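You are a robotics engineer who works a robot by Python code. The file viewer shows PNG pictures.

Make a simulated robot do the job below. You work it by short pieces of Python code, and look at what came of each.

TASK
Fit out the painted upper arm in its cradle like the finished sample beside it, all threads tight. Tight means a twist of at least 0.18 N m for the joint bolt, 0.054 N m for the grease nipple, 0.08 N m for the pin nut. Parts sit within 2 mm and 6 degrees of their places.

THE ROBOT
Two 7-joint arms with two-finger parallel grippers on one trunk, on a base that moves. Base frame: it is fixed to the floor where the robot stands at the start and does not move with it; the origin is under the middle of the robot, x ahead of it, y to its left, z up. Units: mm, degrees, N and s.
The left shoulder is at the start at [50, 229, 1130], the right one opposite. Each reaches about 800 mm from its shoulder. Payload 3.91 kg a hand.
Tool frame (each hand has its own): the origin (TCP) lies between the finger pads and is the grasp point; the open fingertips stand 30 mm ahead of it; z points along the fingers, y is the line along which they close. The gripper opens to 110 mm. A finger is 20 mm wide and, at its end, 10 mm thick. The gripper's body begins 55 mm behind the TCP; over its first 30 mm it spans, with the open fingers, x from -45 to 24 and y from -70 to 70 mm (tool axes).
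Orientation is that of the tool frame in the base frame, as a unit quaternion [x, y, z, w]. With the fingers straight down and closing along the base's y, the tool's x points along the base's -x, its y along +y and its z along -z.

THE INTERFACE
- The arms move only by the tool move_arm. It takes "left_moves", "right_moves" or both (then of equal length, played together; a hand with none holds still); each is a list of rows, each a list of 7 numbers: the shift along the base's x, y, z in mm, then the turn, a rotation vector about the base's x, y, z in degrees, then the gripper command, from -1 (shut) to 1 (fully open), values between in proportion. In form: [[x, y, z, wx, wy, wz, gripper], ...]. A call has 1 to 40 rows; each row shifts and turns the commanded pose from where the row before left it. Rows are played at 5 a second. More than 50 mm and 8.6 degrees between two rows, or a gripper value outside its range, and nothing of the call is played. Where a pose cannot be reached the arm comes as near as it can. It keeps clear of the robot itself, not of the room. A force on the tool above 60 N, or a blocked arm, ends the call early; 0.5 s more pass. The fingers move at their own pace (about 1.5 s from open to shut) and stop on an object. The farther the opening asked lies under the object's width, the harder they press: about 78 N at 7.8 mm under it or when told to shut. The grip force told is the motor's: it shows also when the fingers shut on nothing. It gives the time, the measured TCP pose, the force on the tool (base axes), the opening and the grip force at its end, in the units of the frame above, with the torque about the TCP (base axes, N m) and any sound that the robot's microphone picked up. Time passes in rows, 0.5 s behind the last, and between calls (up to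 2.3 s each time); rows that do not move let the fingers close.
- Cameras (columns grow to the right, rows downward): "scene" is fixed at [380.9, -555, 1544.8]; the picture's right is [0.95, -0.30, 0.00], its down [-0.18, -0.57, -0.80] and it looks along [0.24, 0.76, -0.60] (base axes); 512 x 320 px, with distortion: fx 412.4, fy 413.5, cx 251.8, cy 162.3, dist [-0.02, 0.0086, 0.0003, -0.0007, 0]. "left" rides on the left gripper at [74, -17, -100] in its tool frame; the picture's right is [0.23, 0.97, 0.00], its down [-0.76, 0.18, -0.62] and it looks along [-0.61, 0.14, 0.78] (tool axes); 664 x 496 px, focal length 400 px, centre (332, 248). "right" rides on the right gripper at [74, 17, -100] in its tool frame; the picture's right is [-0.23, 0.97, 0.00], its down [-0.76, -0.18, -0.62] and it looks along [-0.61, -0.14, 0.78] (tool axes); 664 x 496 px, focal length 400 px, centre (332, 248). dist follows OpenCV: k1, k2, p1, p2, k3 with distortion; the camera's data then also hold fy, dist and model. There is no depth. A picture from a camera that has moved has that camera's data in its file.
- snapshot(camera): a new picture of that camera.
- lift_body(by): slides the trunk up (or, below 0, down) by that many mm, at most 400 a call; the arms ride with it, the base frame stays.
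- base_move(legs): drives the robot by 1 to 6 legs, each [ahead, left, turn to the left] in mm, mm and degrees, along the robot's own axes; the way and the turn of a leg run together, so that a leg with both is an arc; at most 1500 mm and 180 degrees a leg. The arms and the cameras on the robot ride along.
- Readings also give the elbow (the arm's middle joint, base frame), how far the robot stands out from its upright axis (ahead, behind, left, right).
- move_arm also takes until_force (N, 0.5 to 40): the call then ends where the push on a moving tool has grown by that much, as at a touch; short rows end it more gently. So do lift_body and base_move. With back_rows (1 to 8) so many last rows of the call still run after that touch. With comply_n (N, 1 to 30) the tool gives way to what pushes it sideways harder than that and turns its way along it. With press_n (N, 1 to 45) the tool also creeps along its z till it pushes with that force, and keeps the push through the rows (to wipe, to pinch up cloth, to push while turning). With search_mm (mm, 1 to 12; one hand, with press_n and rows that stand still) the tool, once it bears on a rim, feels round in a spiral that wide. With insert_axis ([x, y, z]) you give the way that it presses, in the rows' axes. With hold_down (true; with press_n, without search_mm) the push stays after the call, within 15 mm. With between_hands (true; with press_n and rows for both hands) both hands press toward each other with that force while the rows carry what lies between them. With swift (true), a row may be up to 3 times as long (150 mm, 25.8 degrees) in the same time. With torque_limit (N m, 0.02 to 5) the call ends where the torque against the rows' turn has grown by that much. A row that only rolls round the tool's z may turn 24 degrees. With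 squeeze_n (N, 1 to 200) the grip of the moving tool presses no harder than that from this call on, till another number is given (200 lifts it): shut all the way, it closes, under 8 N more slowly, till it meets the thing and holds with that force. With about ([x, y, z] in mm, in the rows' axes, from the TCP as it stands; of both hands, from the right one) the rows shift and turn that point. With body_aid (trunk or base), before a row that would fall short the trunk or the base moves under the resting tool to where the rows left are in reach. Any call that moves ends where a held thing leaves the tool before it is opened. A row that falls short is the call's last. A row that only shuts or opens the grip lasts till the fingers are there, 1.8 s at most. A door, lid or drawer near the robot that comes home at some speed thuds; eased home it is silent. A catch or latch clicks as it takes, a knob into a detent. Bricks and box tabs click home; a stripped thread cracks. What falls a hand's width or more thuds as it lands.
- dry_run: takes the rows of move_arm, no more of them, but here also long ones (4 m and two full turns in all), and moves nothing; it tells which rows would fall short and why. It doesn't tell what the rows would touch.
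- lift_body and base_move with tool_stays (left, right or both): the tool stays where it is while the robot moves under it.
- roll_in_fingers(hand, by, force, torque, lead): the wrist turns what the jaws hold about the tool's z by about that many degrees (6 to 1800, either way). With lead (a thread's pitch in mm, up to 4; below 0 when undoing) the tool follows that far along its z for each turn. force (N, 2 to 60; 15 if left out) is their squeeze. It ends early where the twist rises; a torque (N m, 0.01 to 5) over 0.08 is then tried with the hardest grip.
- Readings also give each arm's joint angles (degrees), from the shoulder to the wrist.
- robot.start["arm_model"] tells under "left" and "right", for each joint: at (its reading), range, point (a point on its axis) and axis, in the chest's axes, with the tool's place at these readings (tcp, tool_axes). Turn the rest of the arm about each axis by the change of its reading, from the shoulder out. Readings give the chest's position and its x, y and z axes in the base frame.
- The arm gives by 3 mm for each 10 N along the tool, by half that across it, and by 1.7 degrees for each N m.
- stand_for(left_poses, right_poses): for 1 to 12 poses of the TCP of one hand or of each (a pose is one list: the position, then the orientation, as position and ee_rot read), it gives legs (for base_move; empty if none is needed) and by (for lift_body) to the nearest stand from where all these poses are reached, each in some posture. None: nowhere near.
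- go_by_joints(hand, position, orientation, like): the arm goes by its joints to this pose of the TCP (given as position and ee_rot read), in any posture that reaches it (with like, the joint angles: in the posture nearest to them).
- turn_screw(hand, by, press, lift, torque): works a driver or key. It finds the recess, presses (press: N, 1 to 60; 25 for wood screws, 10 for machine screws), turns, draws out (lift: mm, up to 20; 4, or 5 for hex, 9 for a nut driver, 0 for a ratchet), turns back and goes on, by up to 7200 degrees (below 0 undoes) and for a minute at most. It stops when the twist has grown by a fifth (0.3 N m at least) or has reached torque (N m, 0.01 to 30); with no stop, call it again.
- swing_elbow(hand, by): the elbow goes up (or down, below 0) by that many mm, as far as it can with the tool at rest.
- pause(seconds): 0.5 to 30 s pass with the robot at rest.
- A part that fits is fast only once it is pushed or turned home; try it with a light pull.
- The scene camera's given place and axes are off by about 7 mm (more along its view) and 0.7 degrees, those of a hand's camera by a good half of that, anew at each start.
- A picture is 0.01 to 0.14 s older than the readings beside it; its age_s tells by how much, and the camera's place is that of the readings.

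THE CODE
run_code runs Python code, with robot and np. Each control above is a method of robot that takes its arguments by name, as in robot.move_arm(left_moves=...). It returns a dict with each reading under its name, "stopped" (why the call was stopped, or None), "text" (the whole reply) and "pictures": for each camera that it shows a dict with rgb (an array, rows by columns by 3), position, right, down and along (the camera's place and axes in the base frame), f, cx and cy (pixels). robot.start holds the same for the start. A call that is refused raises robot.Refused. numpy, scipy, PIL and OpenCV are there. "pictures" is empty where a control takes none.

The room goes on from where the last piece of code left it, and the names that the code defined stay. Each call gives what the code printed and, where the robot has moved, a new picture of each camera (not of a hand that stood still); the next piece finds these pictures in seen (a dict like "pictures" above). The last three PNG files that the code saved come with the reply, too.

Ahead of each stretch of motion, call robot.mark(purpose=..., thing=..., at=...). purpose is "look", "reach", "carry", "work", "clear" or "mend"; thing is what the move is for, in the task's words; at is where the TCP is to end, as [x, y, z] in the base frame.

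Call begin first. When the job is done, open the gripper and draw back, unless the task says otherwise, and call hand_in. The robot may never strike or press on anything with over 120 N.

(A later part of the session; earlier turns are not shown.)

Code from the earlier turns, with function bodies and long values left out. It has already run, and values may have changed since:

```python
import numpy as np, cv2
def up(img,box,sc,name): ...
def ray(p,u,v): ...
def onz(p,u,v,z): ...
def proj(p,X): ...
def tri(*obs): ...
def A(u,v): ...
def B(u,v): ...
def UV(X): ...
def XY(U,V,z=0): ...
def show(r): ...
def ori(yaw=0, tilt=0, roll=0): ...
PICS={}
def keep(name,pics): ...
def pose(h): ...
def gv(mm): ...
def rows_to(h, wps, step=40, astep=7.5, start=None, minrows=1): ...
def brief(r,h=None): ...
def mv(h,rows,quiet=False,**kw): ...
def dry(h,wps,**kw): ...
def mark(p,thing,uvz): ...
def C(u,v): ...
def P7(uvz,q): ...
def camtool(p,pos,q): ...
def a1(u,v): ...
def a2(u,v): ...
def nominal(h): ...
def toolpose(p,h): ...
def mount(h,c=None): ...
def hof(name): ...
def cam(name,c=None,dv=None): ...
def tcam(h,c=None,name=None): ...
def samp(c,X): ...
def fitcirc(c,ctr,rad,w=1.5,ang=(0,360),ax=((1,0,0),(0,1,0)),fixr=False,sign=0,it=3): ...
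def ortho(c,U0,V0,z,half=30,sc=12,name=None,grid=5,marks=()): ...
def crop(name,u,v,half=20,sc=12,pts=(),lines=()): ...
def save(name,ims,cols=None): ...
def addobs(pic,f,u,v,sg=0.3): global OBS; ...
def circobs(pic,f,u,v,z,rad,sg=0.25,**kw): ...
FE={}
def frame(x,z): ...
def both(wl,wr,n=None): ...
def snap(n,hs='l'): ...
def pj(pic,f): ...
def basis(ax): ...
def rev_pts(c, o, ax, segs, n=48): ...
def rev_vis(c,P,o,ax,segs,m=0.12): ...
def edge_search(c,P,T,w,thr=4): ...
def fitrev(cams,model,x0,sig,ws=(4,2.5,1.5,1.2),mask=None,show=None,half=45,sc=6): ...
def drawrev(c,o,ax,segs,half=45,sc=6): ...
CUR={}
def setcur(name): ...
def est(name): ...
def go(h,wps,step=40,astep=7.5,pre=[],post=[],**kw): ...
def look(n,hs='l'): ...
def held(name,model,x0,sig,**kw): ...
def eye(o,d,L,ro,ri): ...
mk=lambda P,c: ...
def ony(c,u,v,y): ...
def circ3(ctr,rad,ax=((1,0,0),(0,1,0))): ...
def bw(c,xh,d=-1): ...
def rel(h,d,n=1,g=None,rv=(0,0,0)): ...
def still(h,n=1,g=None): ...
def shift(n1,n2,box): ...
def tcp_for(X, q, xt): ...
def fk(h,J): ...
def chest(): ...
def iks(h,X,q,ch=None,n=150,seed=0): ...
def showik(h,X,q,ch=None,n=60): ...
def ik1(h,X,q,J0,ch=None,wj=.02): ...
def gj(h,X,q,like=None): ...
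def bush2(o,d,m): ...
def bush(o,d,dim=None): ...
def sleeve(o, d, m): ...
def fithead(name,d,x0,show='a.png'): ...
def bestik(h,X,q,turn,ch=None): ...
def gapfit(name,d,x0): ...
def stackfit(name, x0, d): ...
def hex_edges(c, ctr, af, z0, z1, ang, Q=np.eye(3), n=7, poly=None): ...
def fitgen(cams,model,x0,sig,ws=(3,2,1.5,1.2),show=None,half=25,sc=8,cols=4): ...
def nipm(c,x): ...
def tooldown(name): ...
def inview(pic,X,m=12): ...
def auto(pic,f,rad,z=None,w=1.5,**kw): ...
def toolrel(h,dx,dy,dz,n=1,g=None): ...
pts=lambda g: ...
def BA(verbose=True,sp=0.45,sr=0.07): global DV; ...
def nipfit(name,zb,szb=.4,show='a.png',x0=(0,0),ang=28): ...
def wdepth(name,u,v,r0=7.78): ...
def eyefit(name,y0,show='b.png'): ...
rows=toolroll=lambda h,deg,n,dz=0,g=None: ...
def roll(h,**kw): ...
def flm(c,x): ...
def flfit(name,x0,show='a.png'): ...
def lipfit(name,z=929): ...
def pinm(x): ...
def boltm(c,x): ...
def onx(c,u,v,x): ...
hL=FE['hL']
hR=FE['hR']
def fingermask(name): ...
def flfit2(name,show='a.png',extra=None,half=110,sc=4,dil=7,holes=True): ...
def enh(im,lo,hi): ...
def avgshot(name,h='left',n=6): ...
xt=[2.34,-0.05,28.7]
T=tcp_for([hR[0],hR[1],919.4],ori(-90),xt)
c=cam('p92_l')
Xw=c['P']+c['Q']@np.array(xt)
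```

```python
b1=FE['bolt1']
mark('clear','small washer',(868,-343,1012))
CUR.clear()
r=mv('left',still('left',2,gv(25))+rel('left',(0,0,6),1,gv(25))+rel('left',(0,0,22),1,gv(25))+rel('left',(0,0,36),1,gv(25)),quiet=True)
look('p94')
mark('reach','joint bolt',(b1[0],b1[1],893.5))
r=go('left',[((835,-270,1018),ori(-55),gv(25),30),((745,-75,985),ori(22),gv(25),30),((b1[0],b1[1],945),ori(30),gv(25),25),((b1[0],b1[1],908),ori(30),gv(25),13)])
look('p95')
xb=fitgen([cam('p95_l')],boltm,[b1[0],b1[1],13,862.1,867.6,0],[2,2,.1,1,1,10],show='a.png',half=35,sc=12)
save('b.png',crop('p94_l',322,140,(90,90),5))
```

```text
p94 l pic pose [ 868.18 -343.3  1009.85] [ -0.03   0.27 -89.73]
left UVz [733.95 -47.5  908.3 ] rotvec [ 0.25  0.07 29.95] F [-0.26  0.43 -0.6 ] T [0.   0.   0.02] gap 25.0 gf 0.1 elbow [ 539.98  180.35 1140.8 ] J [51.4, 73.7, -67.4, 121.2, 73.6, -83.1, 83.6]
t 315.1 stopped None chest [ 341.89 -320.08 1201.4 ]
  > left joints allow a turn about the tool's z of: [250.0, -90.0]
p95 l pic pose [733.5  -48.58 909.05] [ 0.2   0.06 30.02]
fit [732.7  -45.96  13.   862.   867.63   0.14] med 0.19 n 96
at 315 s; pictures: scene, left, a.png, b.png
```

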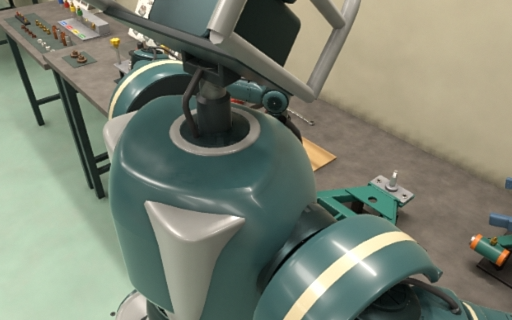

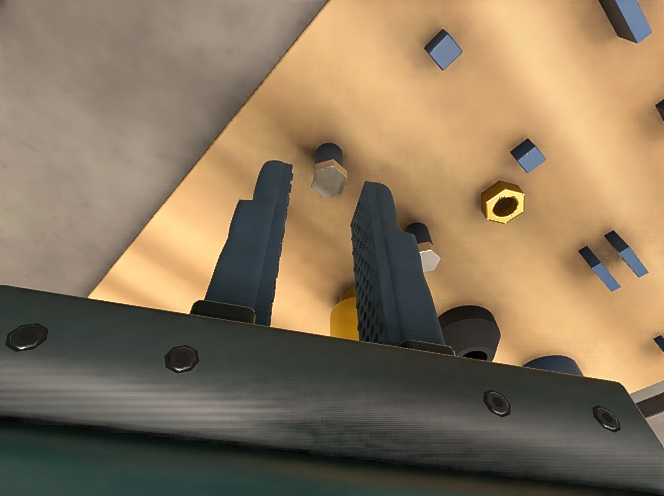

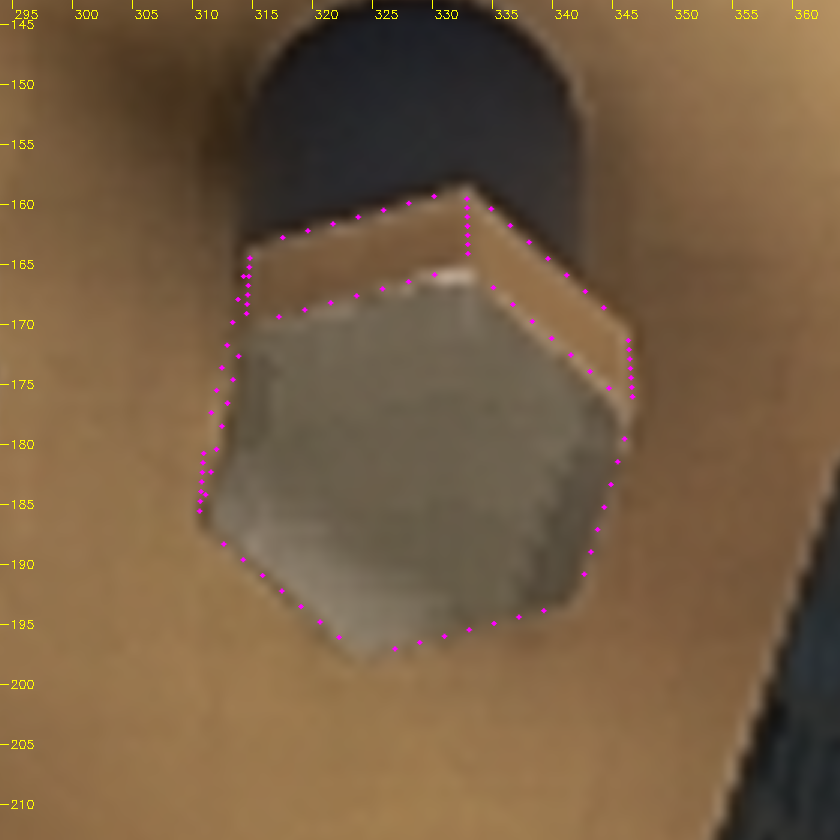

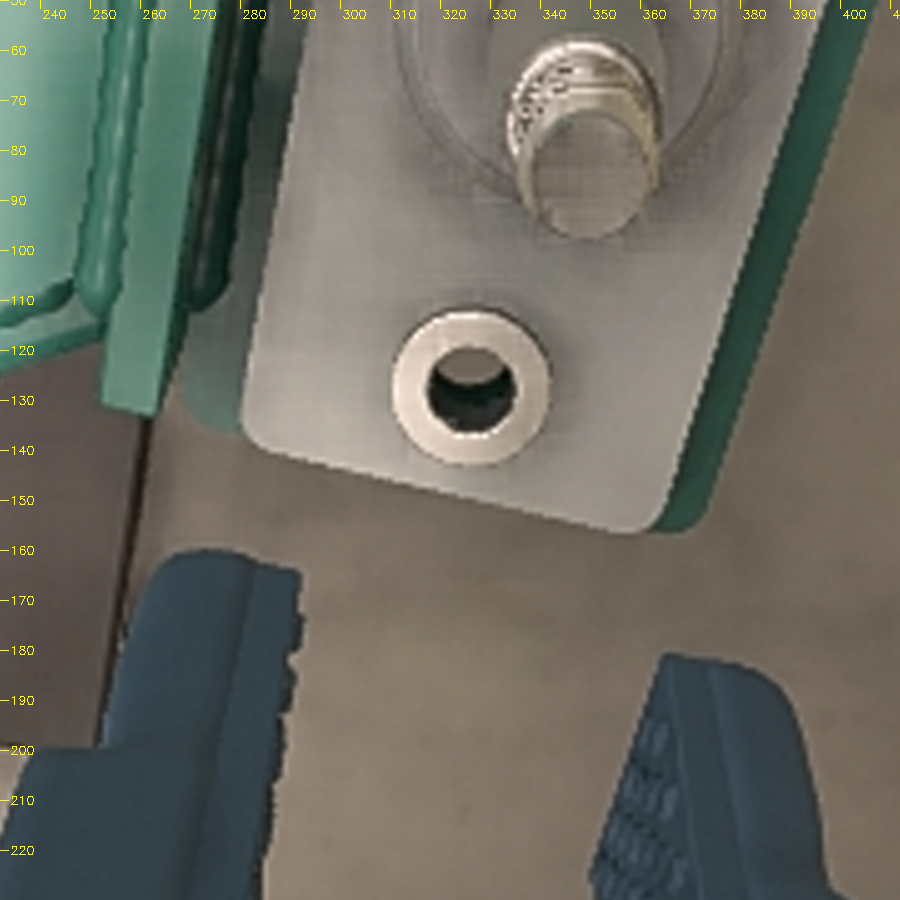

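```python
r=go('left',[((732.7,-45.96,899),ori(30.1),gv(21),5),((732.7,-45.96,893.2),ori(30.1),gv(21),3)])
look('p96')
def boltt(name,x0=None,show='a.png'):
    return fitgen([tooldown(name)],boltm,x0 or [0,0,13,-31,-25.5,30],[2,2,.03,2,2,8],show=show,half=35,sc=12)
xb=boltt('p96_l')
```

```text
left UVz [733.22 -43.97 894.  ] rotvec [-0.04 -0.23 29.95] F [-0.06 -0.95 -0.1 ] T [ 0.01 -0.   -0.01] gap 22.4 gf 0.0 elbow [ 541.31  178.84 1137.9 ] J [49.7, 73.8, -68.1, 120.3, 72.0, -80.6, 83.0]
t 316.6 stopped None chest [ 341.8  -320.04 1201.4 ]
  > left joints allow a turn about the tool's z of: [250.0, -90.0]
p96 l pic pose [733.06 -44.49 894.65] [ 0.01 -0.13 30.02]
fit [  0.14   0.33  13.   -27.81 -27.83  30.76] med 0.12 n 97
at 317 s; pictures: scene, left, a.png
```

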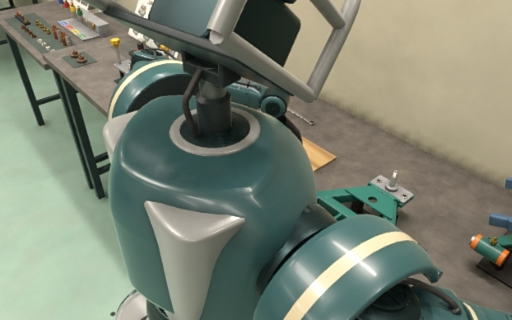

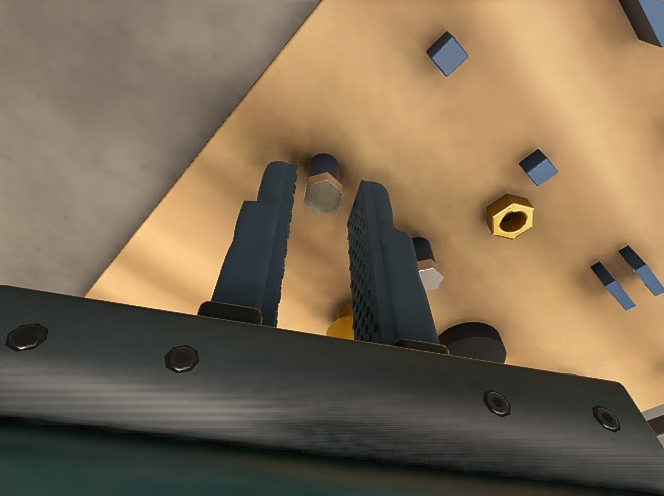

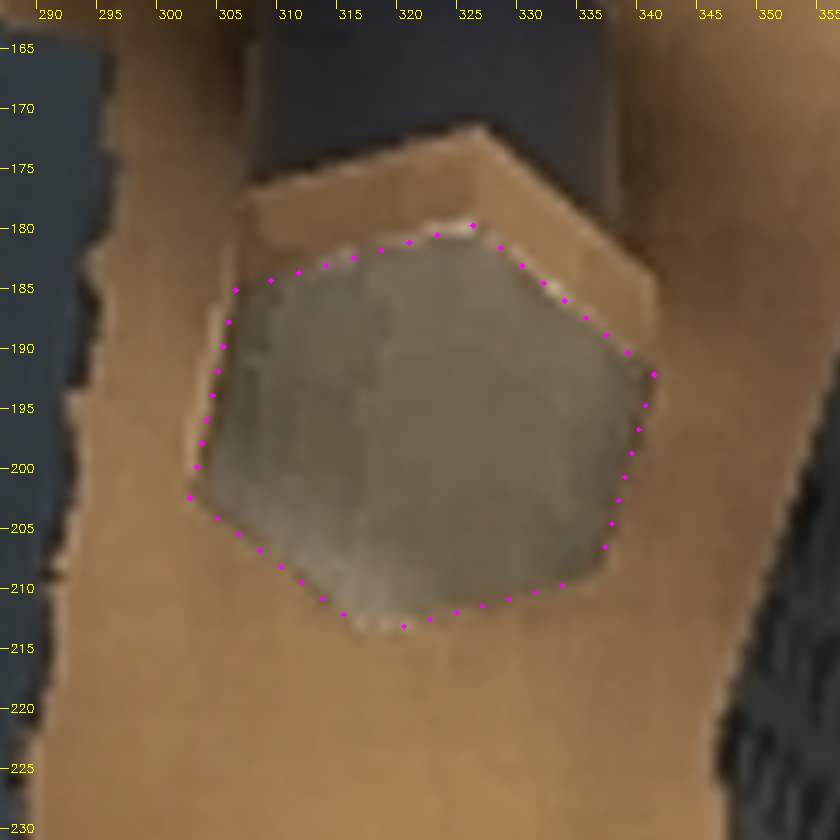

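```python
def boltm2(c,x): return hex_edges(c,x[:2],13,x[2]-5.5,x[2],x[3])
def boltt(name,x0=(0,0,-26,30),show='a.png',sig=(2,2,1.5,8)):
    return fitgen([tooldown(name)],boltm2,x0,sig,show=show,half=35,sc=12)
xb=boltt('p96_l',(0.5,0.3,-27.3,30.7))
c=cam('p96_l');print(c['P'], onz(c,*proj(tooldown('p96_l'),[xb[0],xb[1],xb[2]])[0],867.6))
print(fitgen([cam('p95_l'),cam('p96_l')],boltm2,[732.7,-45.5,867.6,0],[2,2,2,5]))
```

```text
fit [  1.15   0.42 -26.58  31.95] med 0.15 n 91
[733.14 -44.23 894.33] [732.5 -45.1 867.6]
fit [732.76 -45.11 867.19   0.42] med 0.39 n 156
[732.76 -45.11 867.19   0.42]
at 317 s; pictures: a.png
```

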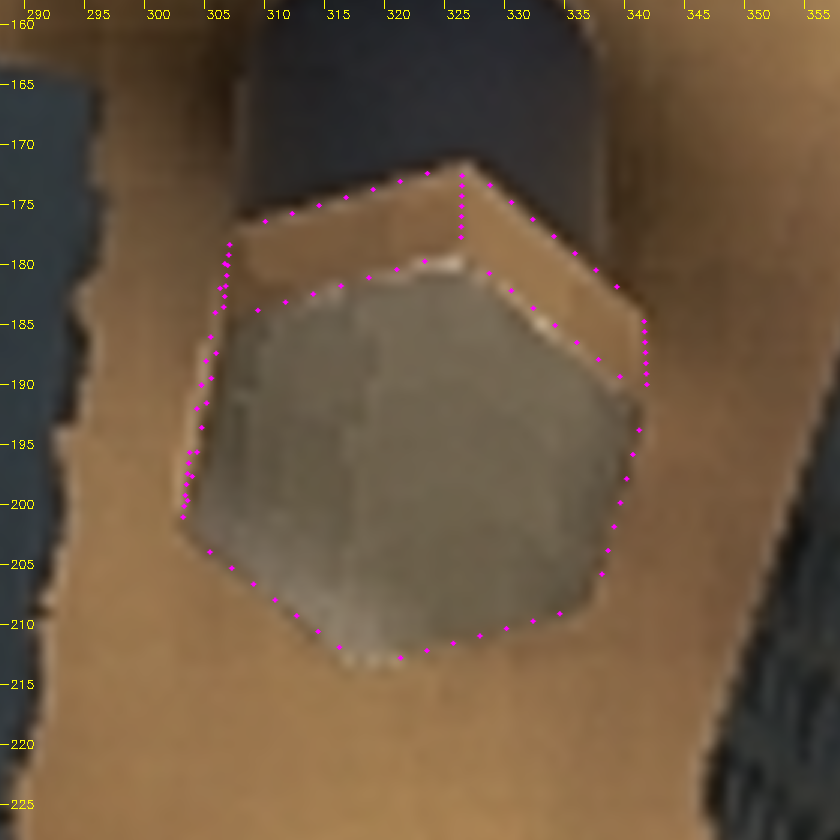

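```python
CUR.clear()
r=mv('left',toolrel('left',1.0,-0.3,1.5,2)+still('left',1),quiet=True)
r=mv('left',still('left',1,-1),squeeze_n=40)
look('p97')
xb=boltt('p97_l',(0.2,0,-25.3,30))
```

```text
left UVz [733.83 -44.86 893.4 ] rotvec [-0.29 -0.3  29.85] F [ 2.4  -3.13  0.2 ] T [-0.01 -0.04  0.01] gap 12.0 gf 39.4 elbow [ 541.12  181.83 1136.6 ] J [49.5, 73.9, -68.2, 120.6, 71.7, -80.1, 83.2]
t 319.3 stopped None chest [ 342.08 -320.16 1201.4 ]
  > left_mean force: [1.34, -0.74, 0.13]
  > right_mean force: [0.15, 0.09, 0.27]
  > left joints allow a turn about the tool's z of: [250.0, -90.0]
p97 l pic pose [732.5  -45.42 893.83] [-0.24 -0.33 29.94]
fit [  0.05  -0.27 -25.8   30.28] med 0.17 n 76
at 319 s; pictures: scene, left, a.png
```

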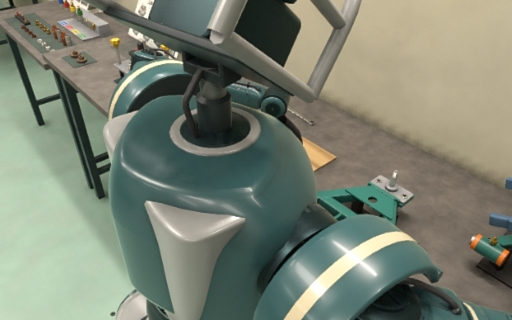

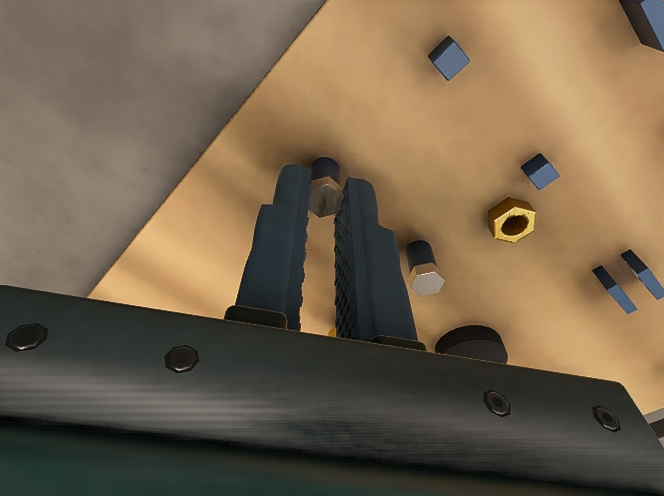

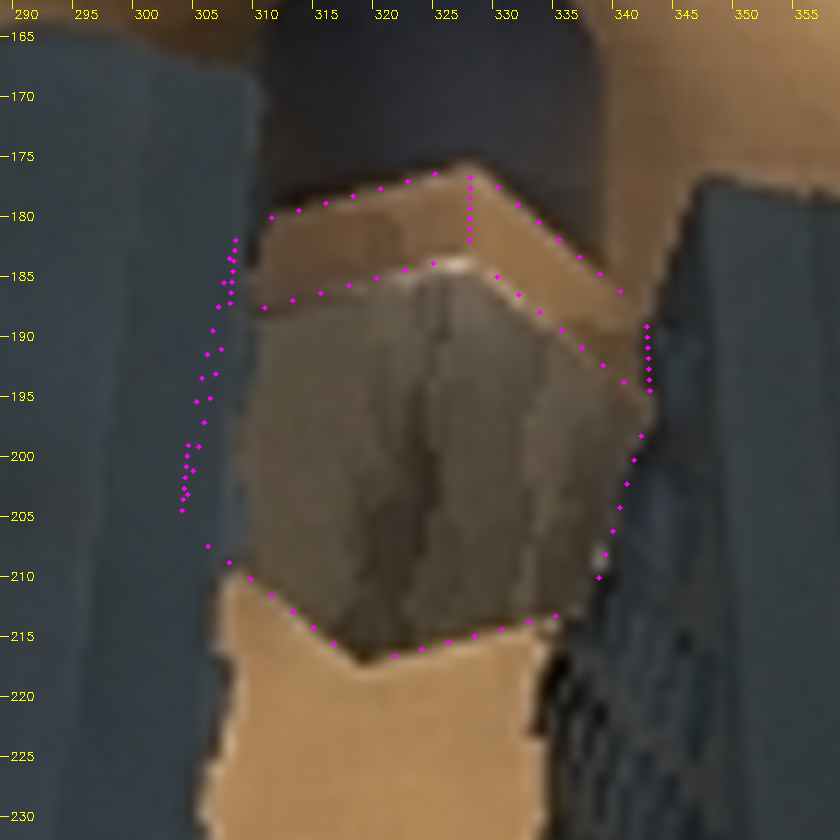

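```python
mark('carry','joint bolt',(867.9,-271.0,960))
P=cam('p97_l')['P']
r=go('left',[((P[0]+.2,P[1]-.1,915),ori(30),-1,7.5),((P[0]+2,P[1]-3,945),ori(32),-1,15),((770,-105,1000),ori(45),-1,35),((860,-250,1008),ori(73),-1,35),((867.9,-271,995),ori(75),-1,15),((867.9,-271,977),ori(75),-1,9)])
look('p98','lr')
c=cam('p98_l')
save('a.png',crop('p98_l',323,175,(60,60),8,lines=[proj(c,circ3([hL[0],hL[1],919.4],4.4)),proj(c,circ3([hL[0],hL[1],919.4],7.95))]))
```

```text
left UVz [ 867.88 -271.27  976.1 ] rotvec [ 0.24 -0.05 75.06] F [-0.57  0.45 -0.5 ] T [0.03 0.03 0.  ] gap 11.9 gf 37.6 elbow [ 709.32  -21.16 1120.1 ] J [72.6, 25.2, -70.1, 83.7, 72.8, -100.3, 136.5]
t 323.3 stopped None chest [ 341.82 -319.19 1199.5 ]
  > left joints allow a turn about the tool's z of: [310.0, -40.0]
p98 l pic pose [ 867.43 -270.71  976.17] [ 0.35 -0.04 75.11]
p98 r pic pose [ 841.18 -550.96 1059.96] [ 50.81  62.5  -66.62]
at 323 s; pictures: scene, left, a.png
```

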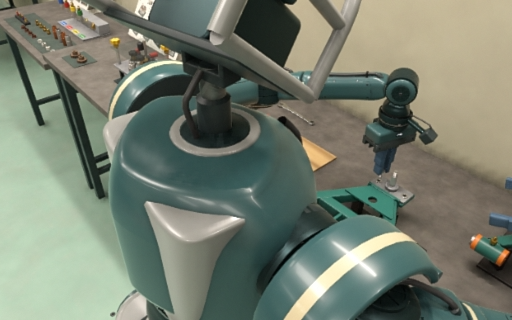

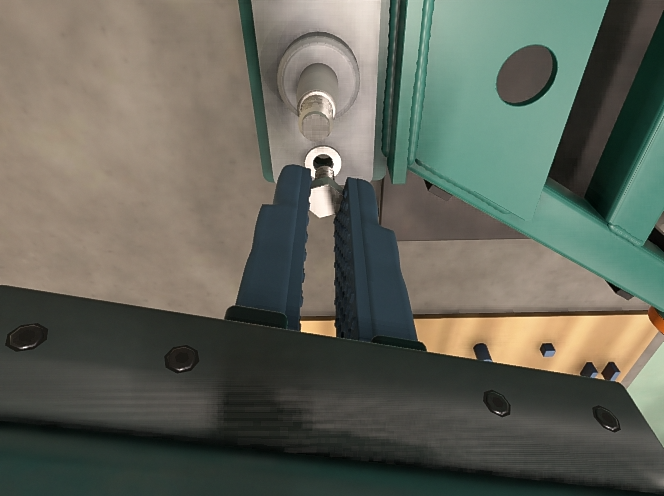

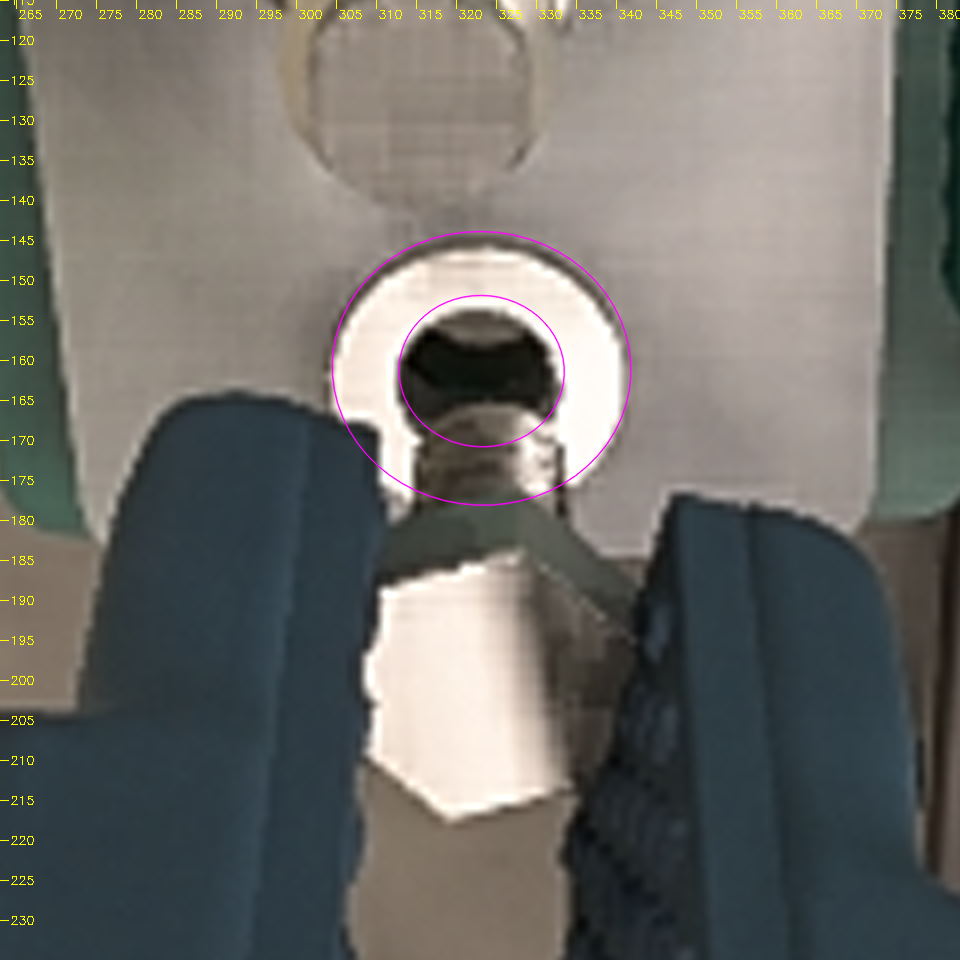

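```python
c=cam('p98_l');print(c['P'])
X,rr,e=fitcirc(c,onz(c,322.5,162.7,919.4),7.9,w=.7,ang=(150,390),sign=-1);print('washer',X,rr,e)
X2,rr,e=fitcirc(c,onz(c,322.5,162.7,919.4),4.3,w=.7,ang=(170,370),sign=1);print('washer bore',X2,rr,e)
xb=boltt('p98_l',(0.05,-.2,-25.8,30),show=None)
t=tooldown('p98_l')
tip=c['P']+c['Q']@[0.05,0.2,47.3];print('tip',tip)
cr=cam('p98_r')
uv=proj(cr,tip)[0];print(uv)
save('a.png',[crop('p98_l',323,175,(30,30),14,lines=[proj(t,circ3([0.05,-.2,-47.3],3.9)),proj(t,circ3([0.05,-.2,-37.3],3.9))]),crop('p98_r',uv[0],uv[1]-10,(60,60),7,lines=[proj(cr,circ3(tip,3.9)),proj(cr,circ3(X,7.9))])],2)
```

```text
[ 867.65 -270.99  976.13]
washer [ 868.   -270.41  919.4 ] 7.770329798345477 0.0447751562960188
washer bore [ 868.05 -270.51  919.4 ] 4.307491496015286 0.04832950453028628
fit [ -0.67  -0.42 -26.97  31.25] med 0.24 n 75
tip [ 867.34 -270.78  928.83]
[430.7   72.55]
at 323 s; pictures: a.png
```

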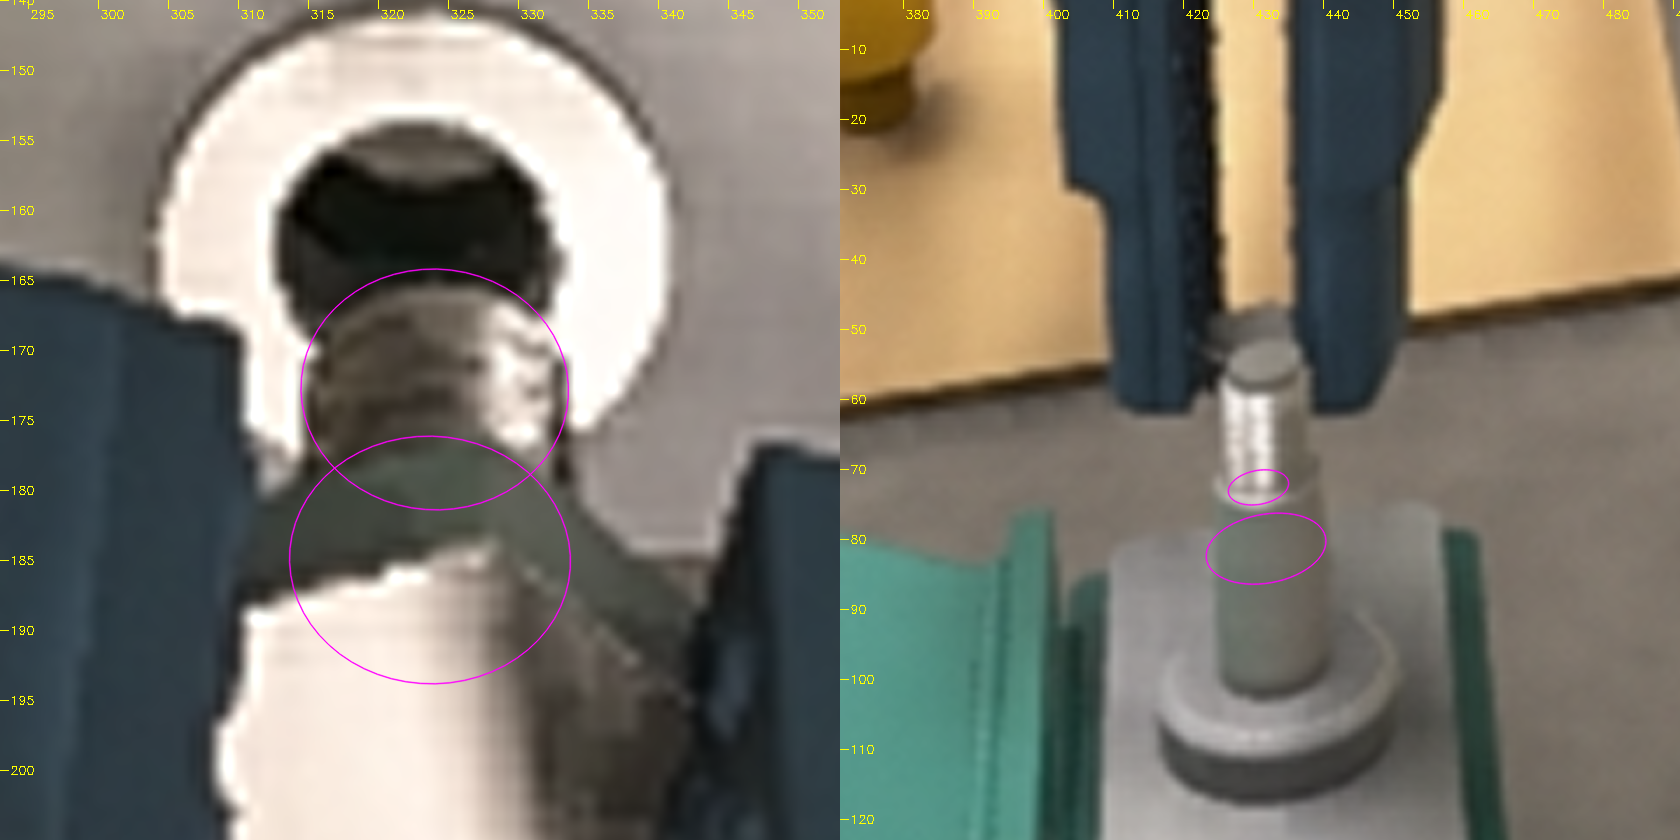

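```python
CUR.clear()
r=mv('left',rel('left',(0.65,0.3,-5),2)+rel('left',(0,0,-2.5),2))
look('p99')
c=cam('p99_l');print(c['P'])
uv=proj(c,[868,-270.5,919.4])[0]
X,rr,e=fitcirc(c,[868,-270.5,919.4],7.8,w=1.5,ang=(150,390),sign=-1);print('washer',X,rr,e)
tip=c['P']+c['Q']@[0.05,0.2,47.0];print('tip',tip)
t=tooldown('p99_l')
save('a.png',[crop('p99_l',323,175,(30,30),14,lines=[proj(c,circ3(X,rr))])],1)
```

```text
left UVz [ 867.89 -269.11  970.3 ] rotvec [ 0.24 -0.05 75.06] F [0.39 0.17 0.6 ] T [-0.    0.02 -0.03] gap 11.9 gf 37.6 elbow [ 708.67  -17.98 1116.2 ] J [72.0, 25.3, -70.3, 83.6, 72.3, -99.7, 136.2]
t 324.4 stopped None chest [ 341.76 -319.06 1199.5 ]
  > left joints allow a turn about the tool's z of: [310.0, -40.0]
p99 l pic pose [ 868.11 -270.73  970.09] [ 0.25  0.06 74.97]
[ 868.   -269.92  970.19]
washer [ 868.23 -270.21  919.4 ] 7.797364189300501 0.09632130274659723
tip [ 867.67 -269.77  923.19]
at 324 s; pictures: scene, left, a.png
```

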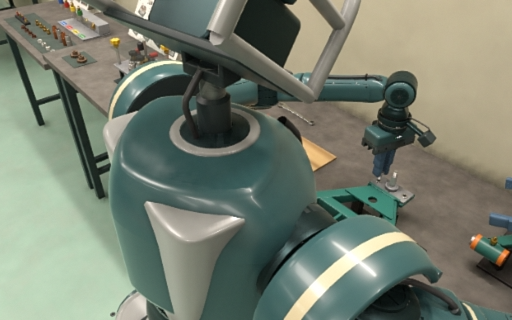

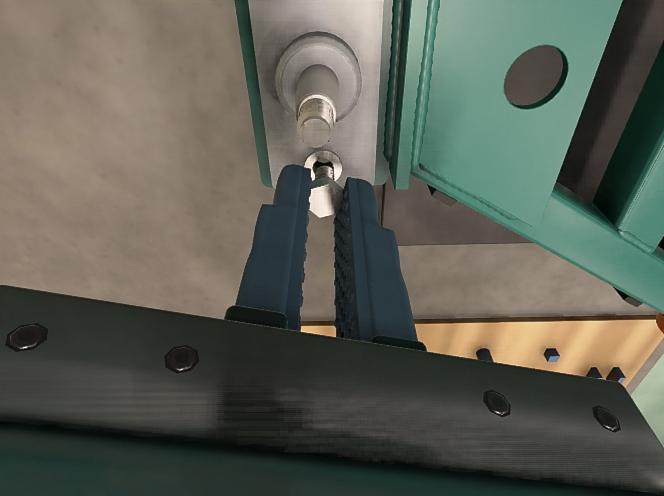

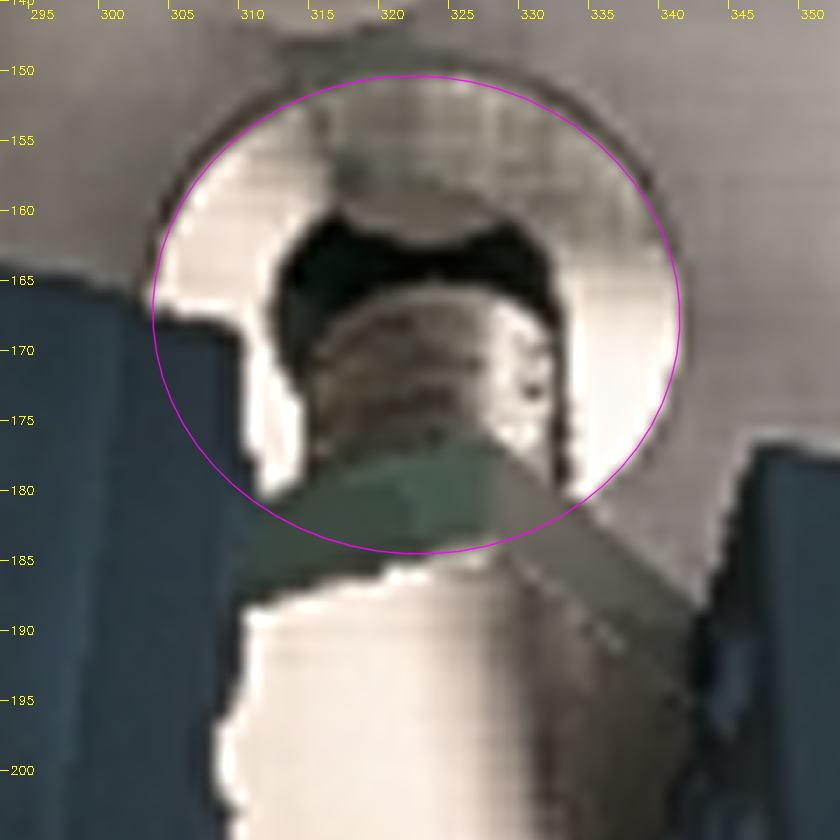

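```python
CUR.clear()
r=mv('left',rel('left',(0.55,-0.4,-1),1)+rel('left',(0,0,-19),19),until_force=3)
look('p100','lr')
c=cam('p100_l');print(c['P'])
xb=boltt('p100_l',(0.05,-.2,-25.8,30),show=None)
save('a.png',[crop('p100_l',323,175,(40,40),11),crop('p100_r',432,80,(55,55),8)],2)
```

```text
left UVz [ 868.41 -272.34  964.6 ] rotvec [ 0.24 -0.05 75.06] F [-0.48  0.41 -0.5 ] T [-0.   -0.01 -0.02] gap 11.9 gf 37.5 elbow [ 706.5  -21.2 1112.6] J [71.5, 25.0, -70.5, 83.0, 71.8, -99.1, 135.9]
t 326.6 stopped stopped in row 8 (left hand): the force on the tool changed by as much as was asked; the commanded pose now lies on the row's line, as far along as the tool got chest [ 341.73 -319.15 1199.5 ]
  > left joints allow a turn about the tool's z of: [310.0, -40.0]
  > stopped in row 8 (left hand): the force on the tool changed by as much as was asked; the commanded pose now lies on the row's line, as far along as the tool got
p100 l pic pose [ 868.95 -270.78  964.99] [ 0.32  0.02 75.08]
p100 r pic pose [ 841.08 -550.93 1059.96] [ 50.81  62.51 -66.62]
[ 868.68 -271.56  964.79]
fit [ -1.03  -0.47 -27.41  29.89] med 0.27 n 80
at 327 s; pictures: scene, left, a.png
```

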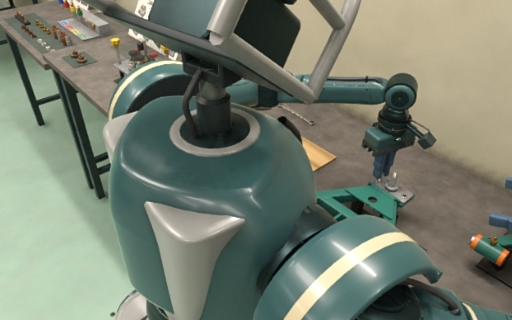

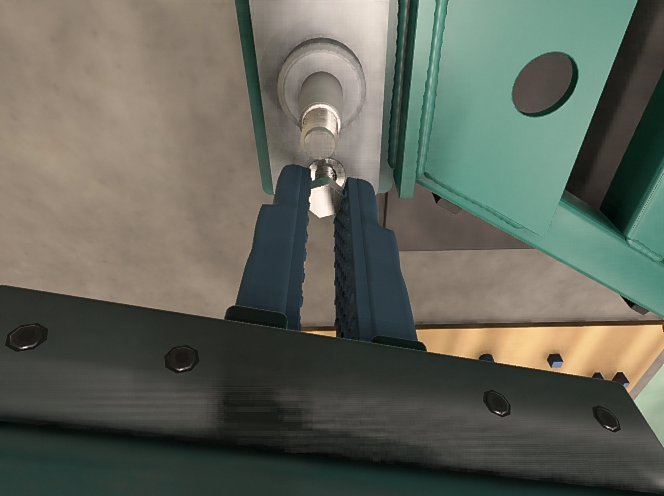

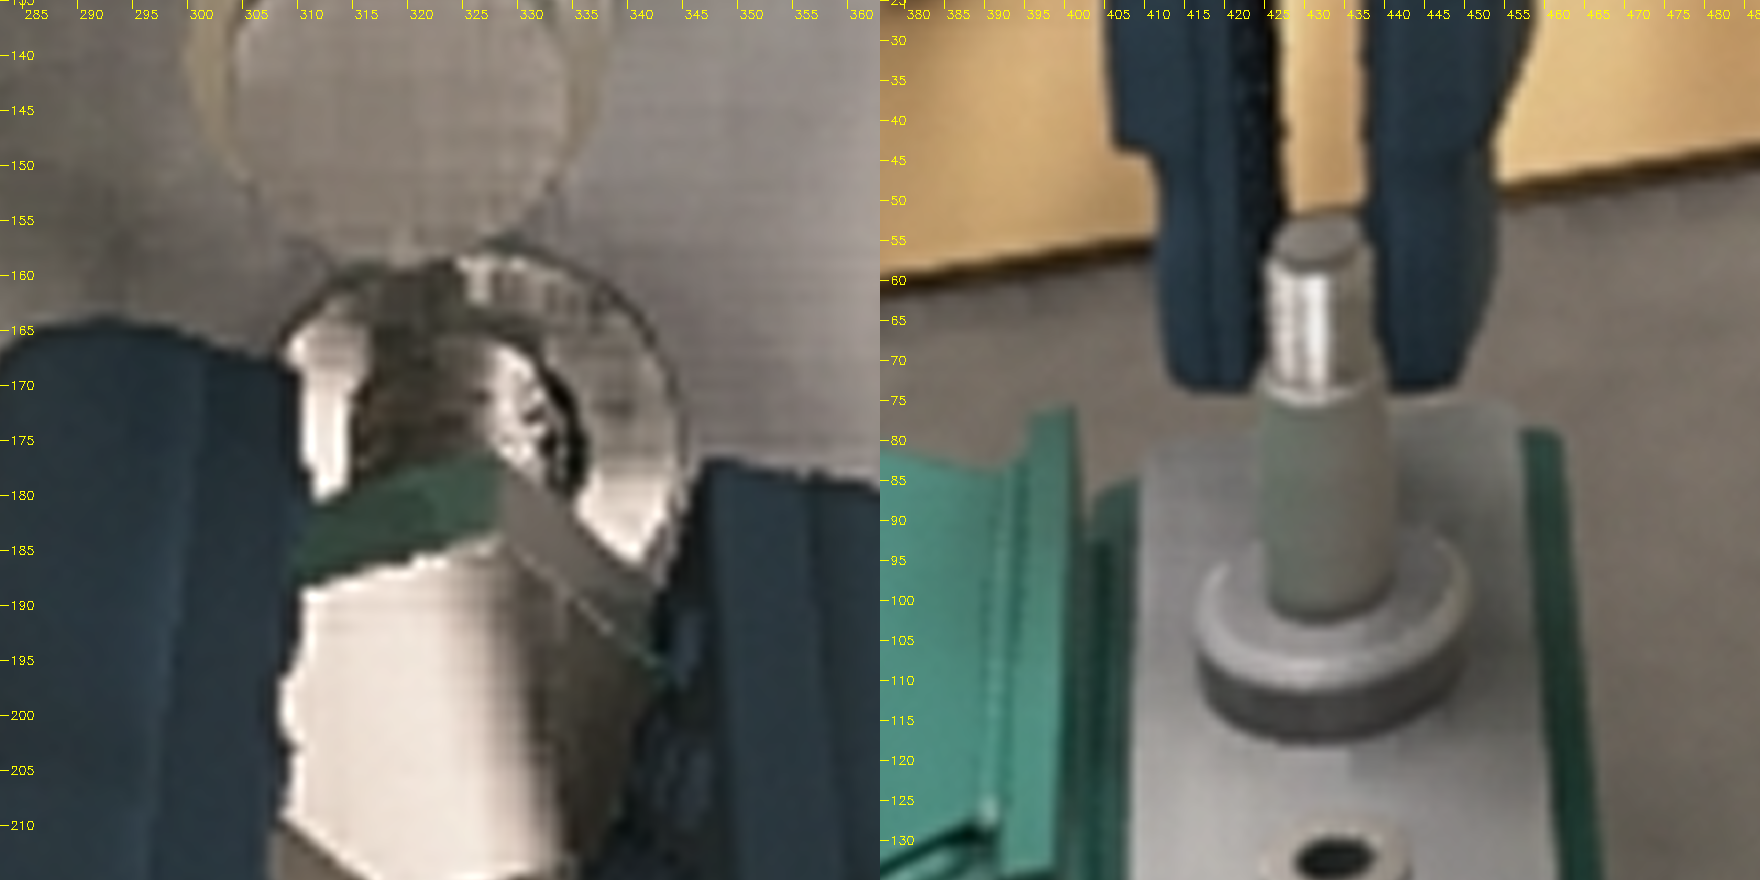

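```python
t=tooldown('p100_l')
for z in (-45.5,-46.5):
    X0=onz(t,326,175,z)
    X,rr,e=fitcirc(t,X0,7.8,w=.8,ang=(-130,40),sign=-1,fixr=True);print(z,'washer in tool',X,rr,e)
print('G',fitcirc(cam('p100_l'),FE['G'],10.1,w=2.5),fitcirc(cam('p99_l'),FE['G'],10.1,w=2.5),fitcirc(cam('p98_l'),FE['G'],10.1,w=2.5))
for n in ('p98_l','p99_l','p100_l'):
    print(n,fitcirc(cam(n),[867.8,-306.2,917.9],14.6,w=1.2,ang=(190,350)),cam(n)['P'])
save('a.png',[crop('p100_l',323,175,(30,30),14,lines=[proj(t,circ3(X,7.8)),proj(t,circ3(X,4.3)),proj(t,circ3([0.05,-.2,-46.5],3.8))]),crop('p100_l',323,175,(30,30),14)],2)
```

```text
-45.5 washer in tool [ -0.12  -0.82 -45.5 ] 7.8 0.09885759235818758
-46.5 washer in tool [ -0.63  -1.   -46.5 ] 7.8 0.09994162692817055
G (array([ 793.65, -306.97,  926.46]), np.float64(10.519038259199867), 0.0014190991934448505) (array([ 794.02, -306.15,  926.46]), np.float64(10.532602445939455), 0.0) (array([ 794.29, -306.22,  926.46]), np.float64(10.47122387153606), 0.0)
p98_l (array([ 868.38, -305.57,  917.9 ]), np.float64(14.955503966780693), 0.00984272027277111) [ 867.65 -270.99  976.13]
p99_l (array([ 868.51, -305.69,  917.9 ]), np.float64(14.961826588603817), 0.012137416816387692) [ 868.   -269.92  970.19]
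p100_l (array([ 868.03, -306.44,  917.9 ]), np.float64(14.933068619075833), 0.008924704504368108) [ 868.68 -271.56  964.79]
at 327 s; pictures: a.png
```

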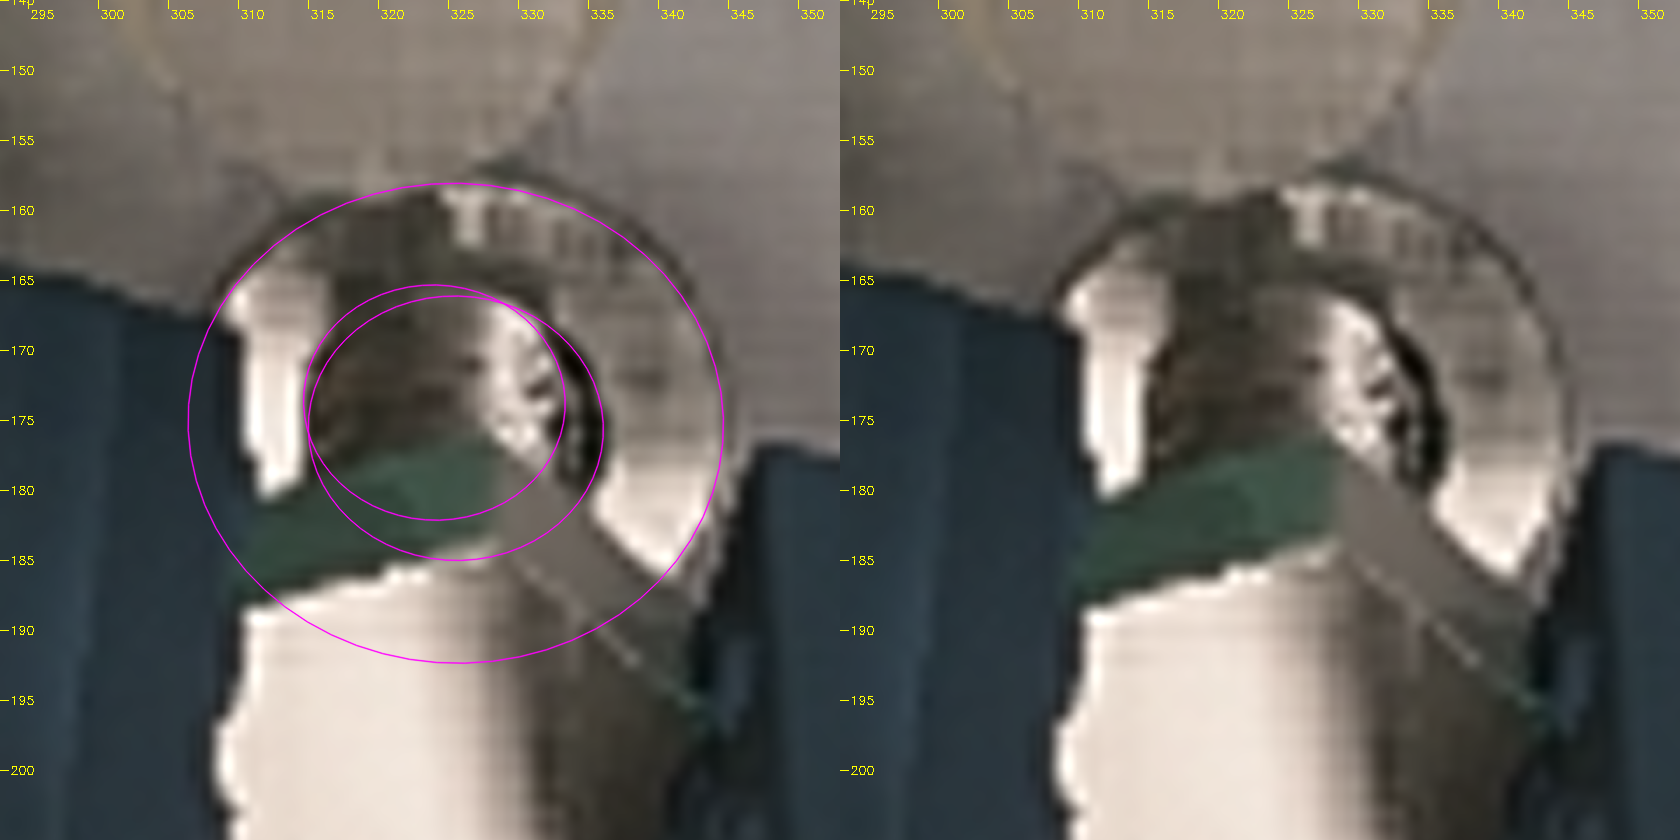

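```python
def wtool(name,z,uv=(324,174),show=True):
    t=tooldown(name)
    X,rr,e=fitcirc(t,onz(t,*uv,z),7.8,w=1.0,ang=(-130,40),sign=-1,fixr=True);print('washer in tool',X,e,'px',proj(t,X)[0])
    if show: save('a.png',[crop(name,323,175,(30,30),14,lines=[proj(t,circ3(X,7.8)),proj(t,circ3(X,4.3))]),crop(name,323,175,(30,30),14)],2)
    return X
def collar(name):
    c=cam(name);X,rr,e=fitcirc(c,[868.2,-306,917.9],14.95,w=1.5,ang=(190,350));print(name,'TCP-collar',c['P']-X,rr);return c['P']-X
CUR.clear()
r=mv('left',rel('left',(0,0,1.0),1)+rel('left',(-0.45,0.65,0),1))
look('p101')
for n in ('p99_l','p100_l','p101_l'): collar(n)
wtool('p101_l',-46.5)
```

```text
left UVz [ 868.96 -269.11  965.6 ] rotvec [ 0.24 -0.05 75.06] F [ 0.32 -0.02  0.4 ] T [-0.02 -0.01  0.04] gap 11.9 gf 38.0 elbow [ 707.53  -19.46 1114.  ] J [71.5, 25.3, -70.4, 83.2, 71.9, -99.2, 135.9]
t 327.3 stopped None chest [ 341.82 -319.19 1199.5 ]
  > left joints allow a turn about the tool's z of: [310.0, -40.0]
p101 l pic pose [ 868.63 -269.5   964.7 ] [ 0.29 -0.03 75.04]
p99_l TCP-collar [-0.53 35.75 52.29] 14.985385525958945
p100_l TCP-collar [ 0.64 34.87 46.89] 14.96118003992738
p101_l TCP-collar [ 0.55 36.52 47.25] 14.86888470410902
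washer in tool [  1.19  -0.34 -46.5 ] 0.0679143369952997 px [324.96 171.47]
at 327 s; pictures: scene, a.png
```

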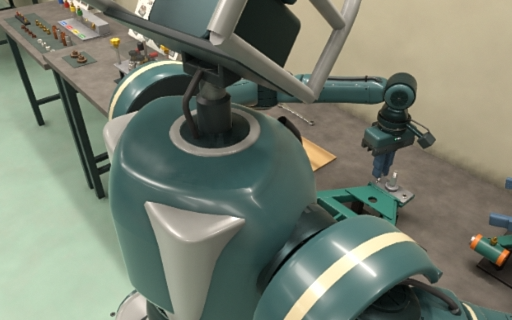

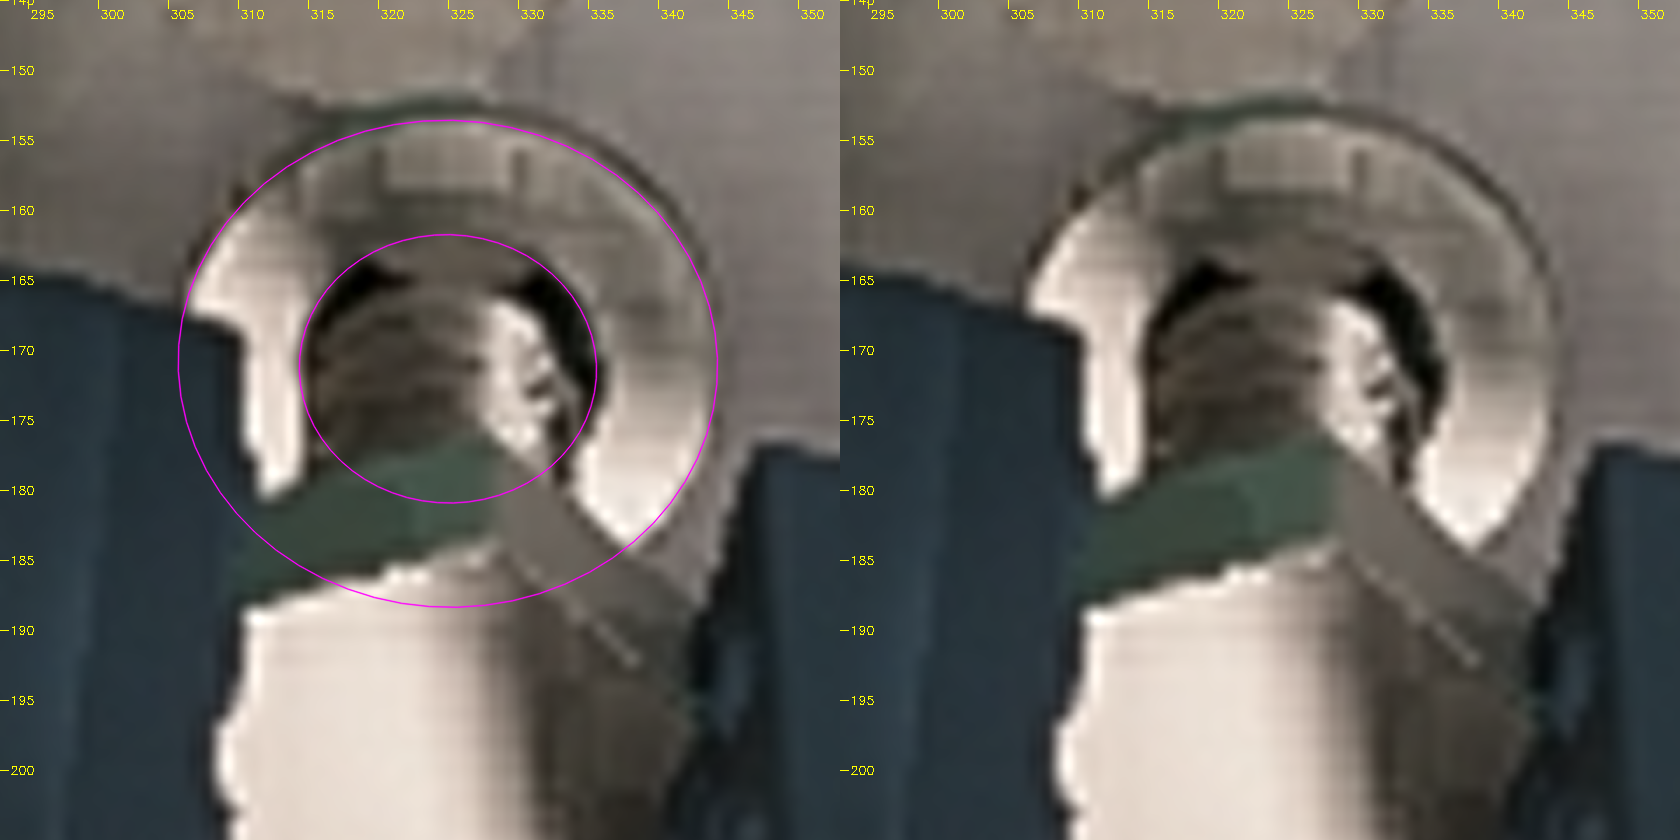

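```python
CUR.clear()
r=mv('left',rel('left',(-0.35,-0.1,-0.5),1)+rel('left',(0,0,-15),15),until_force=3)
look('p102','lr')
collar('p102_l')
save('a.png',[crop('p102_l',323,175,(40,40),11),crop('p102_r',432,80,(55,55),8)],2)
```

```text
left UVz [ 868.24 -269.04  953.6 ] rotvec [ 0.19  0.34 75.06] F [-0.09  0.04  0.9 ] T [ 0.05 -0.03  0.03] gap 11.9 gf 37.8 elbow [ 707.01  -20.22 1108.3 ] J [70.3, 25.2, -70.7, 82.9, 71.2, -98.0, 135.6]
t 330.4 stopped stopped in row 13 (left hand): the force on the tool changed by as much as was asked; the commanded pose now lies on the row's line, as far along as the tool got chest [ 341.73 -319.15 1199.5 ]
  > left joints allow a turn about the tool's z of: [310.0, -40.0]
  > stopped in row 13 (left hand): the force on the tool changed by as much as was asked; the commanded pose now lies on the row's line, as far along as the tool got
p102 l pic pose [ 867.89 -270.17  953.95] [ 0.09  0.17 75.16]
p102 r pic pose [ 841.1  -550.92 1060.06] [ 50.81  62.5  -66.62]
p102_l TCP-collar [ 0.08 35.82 35.88] 15.005779817631021
at 330 s; pictures: scene, left, a.png
```

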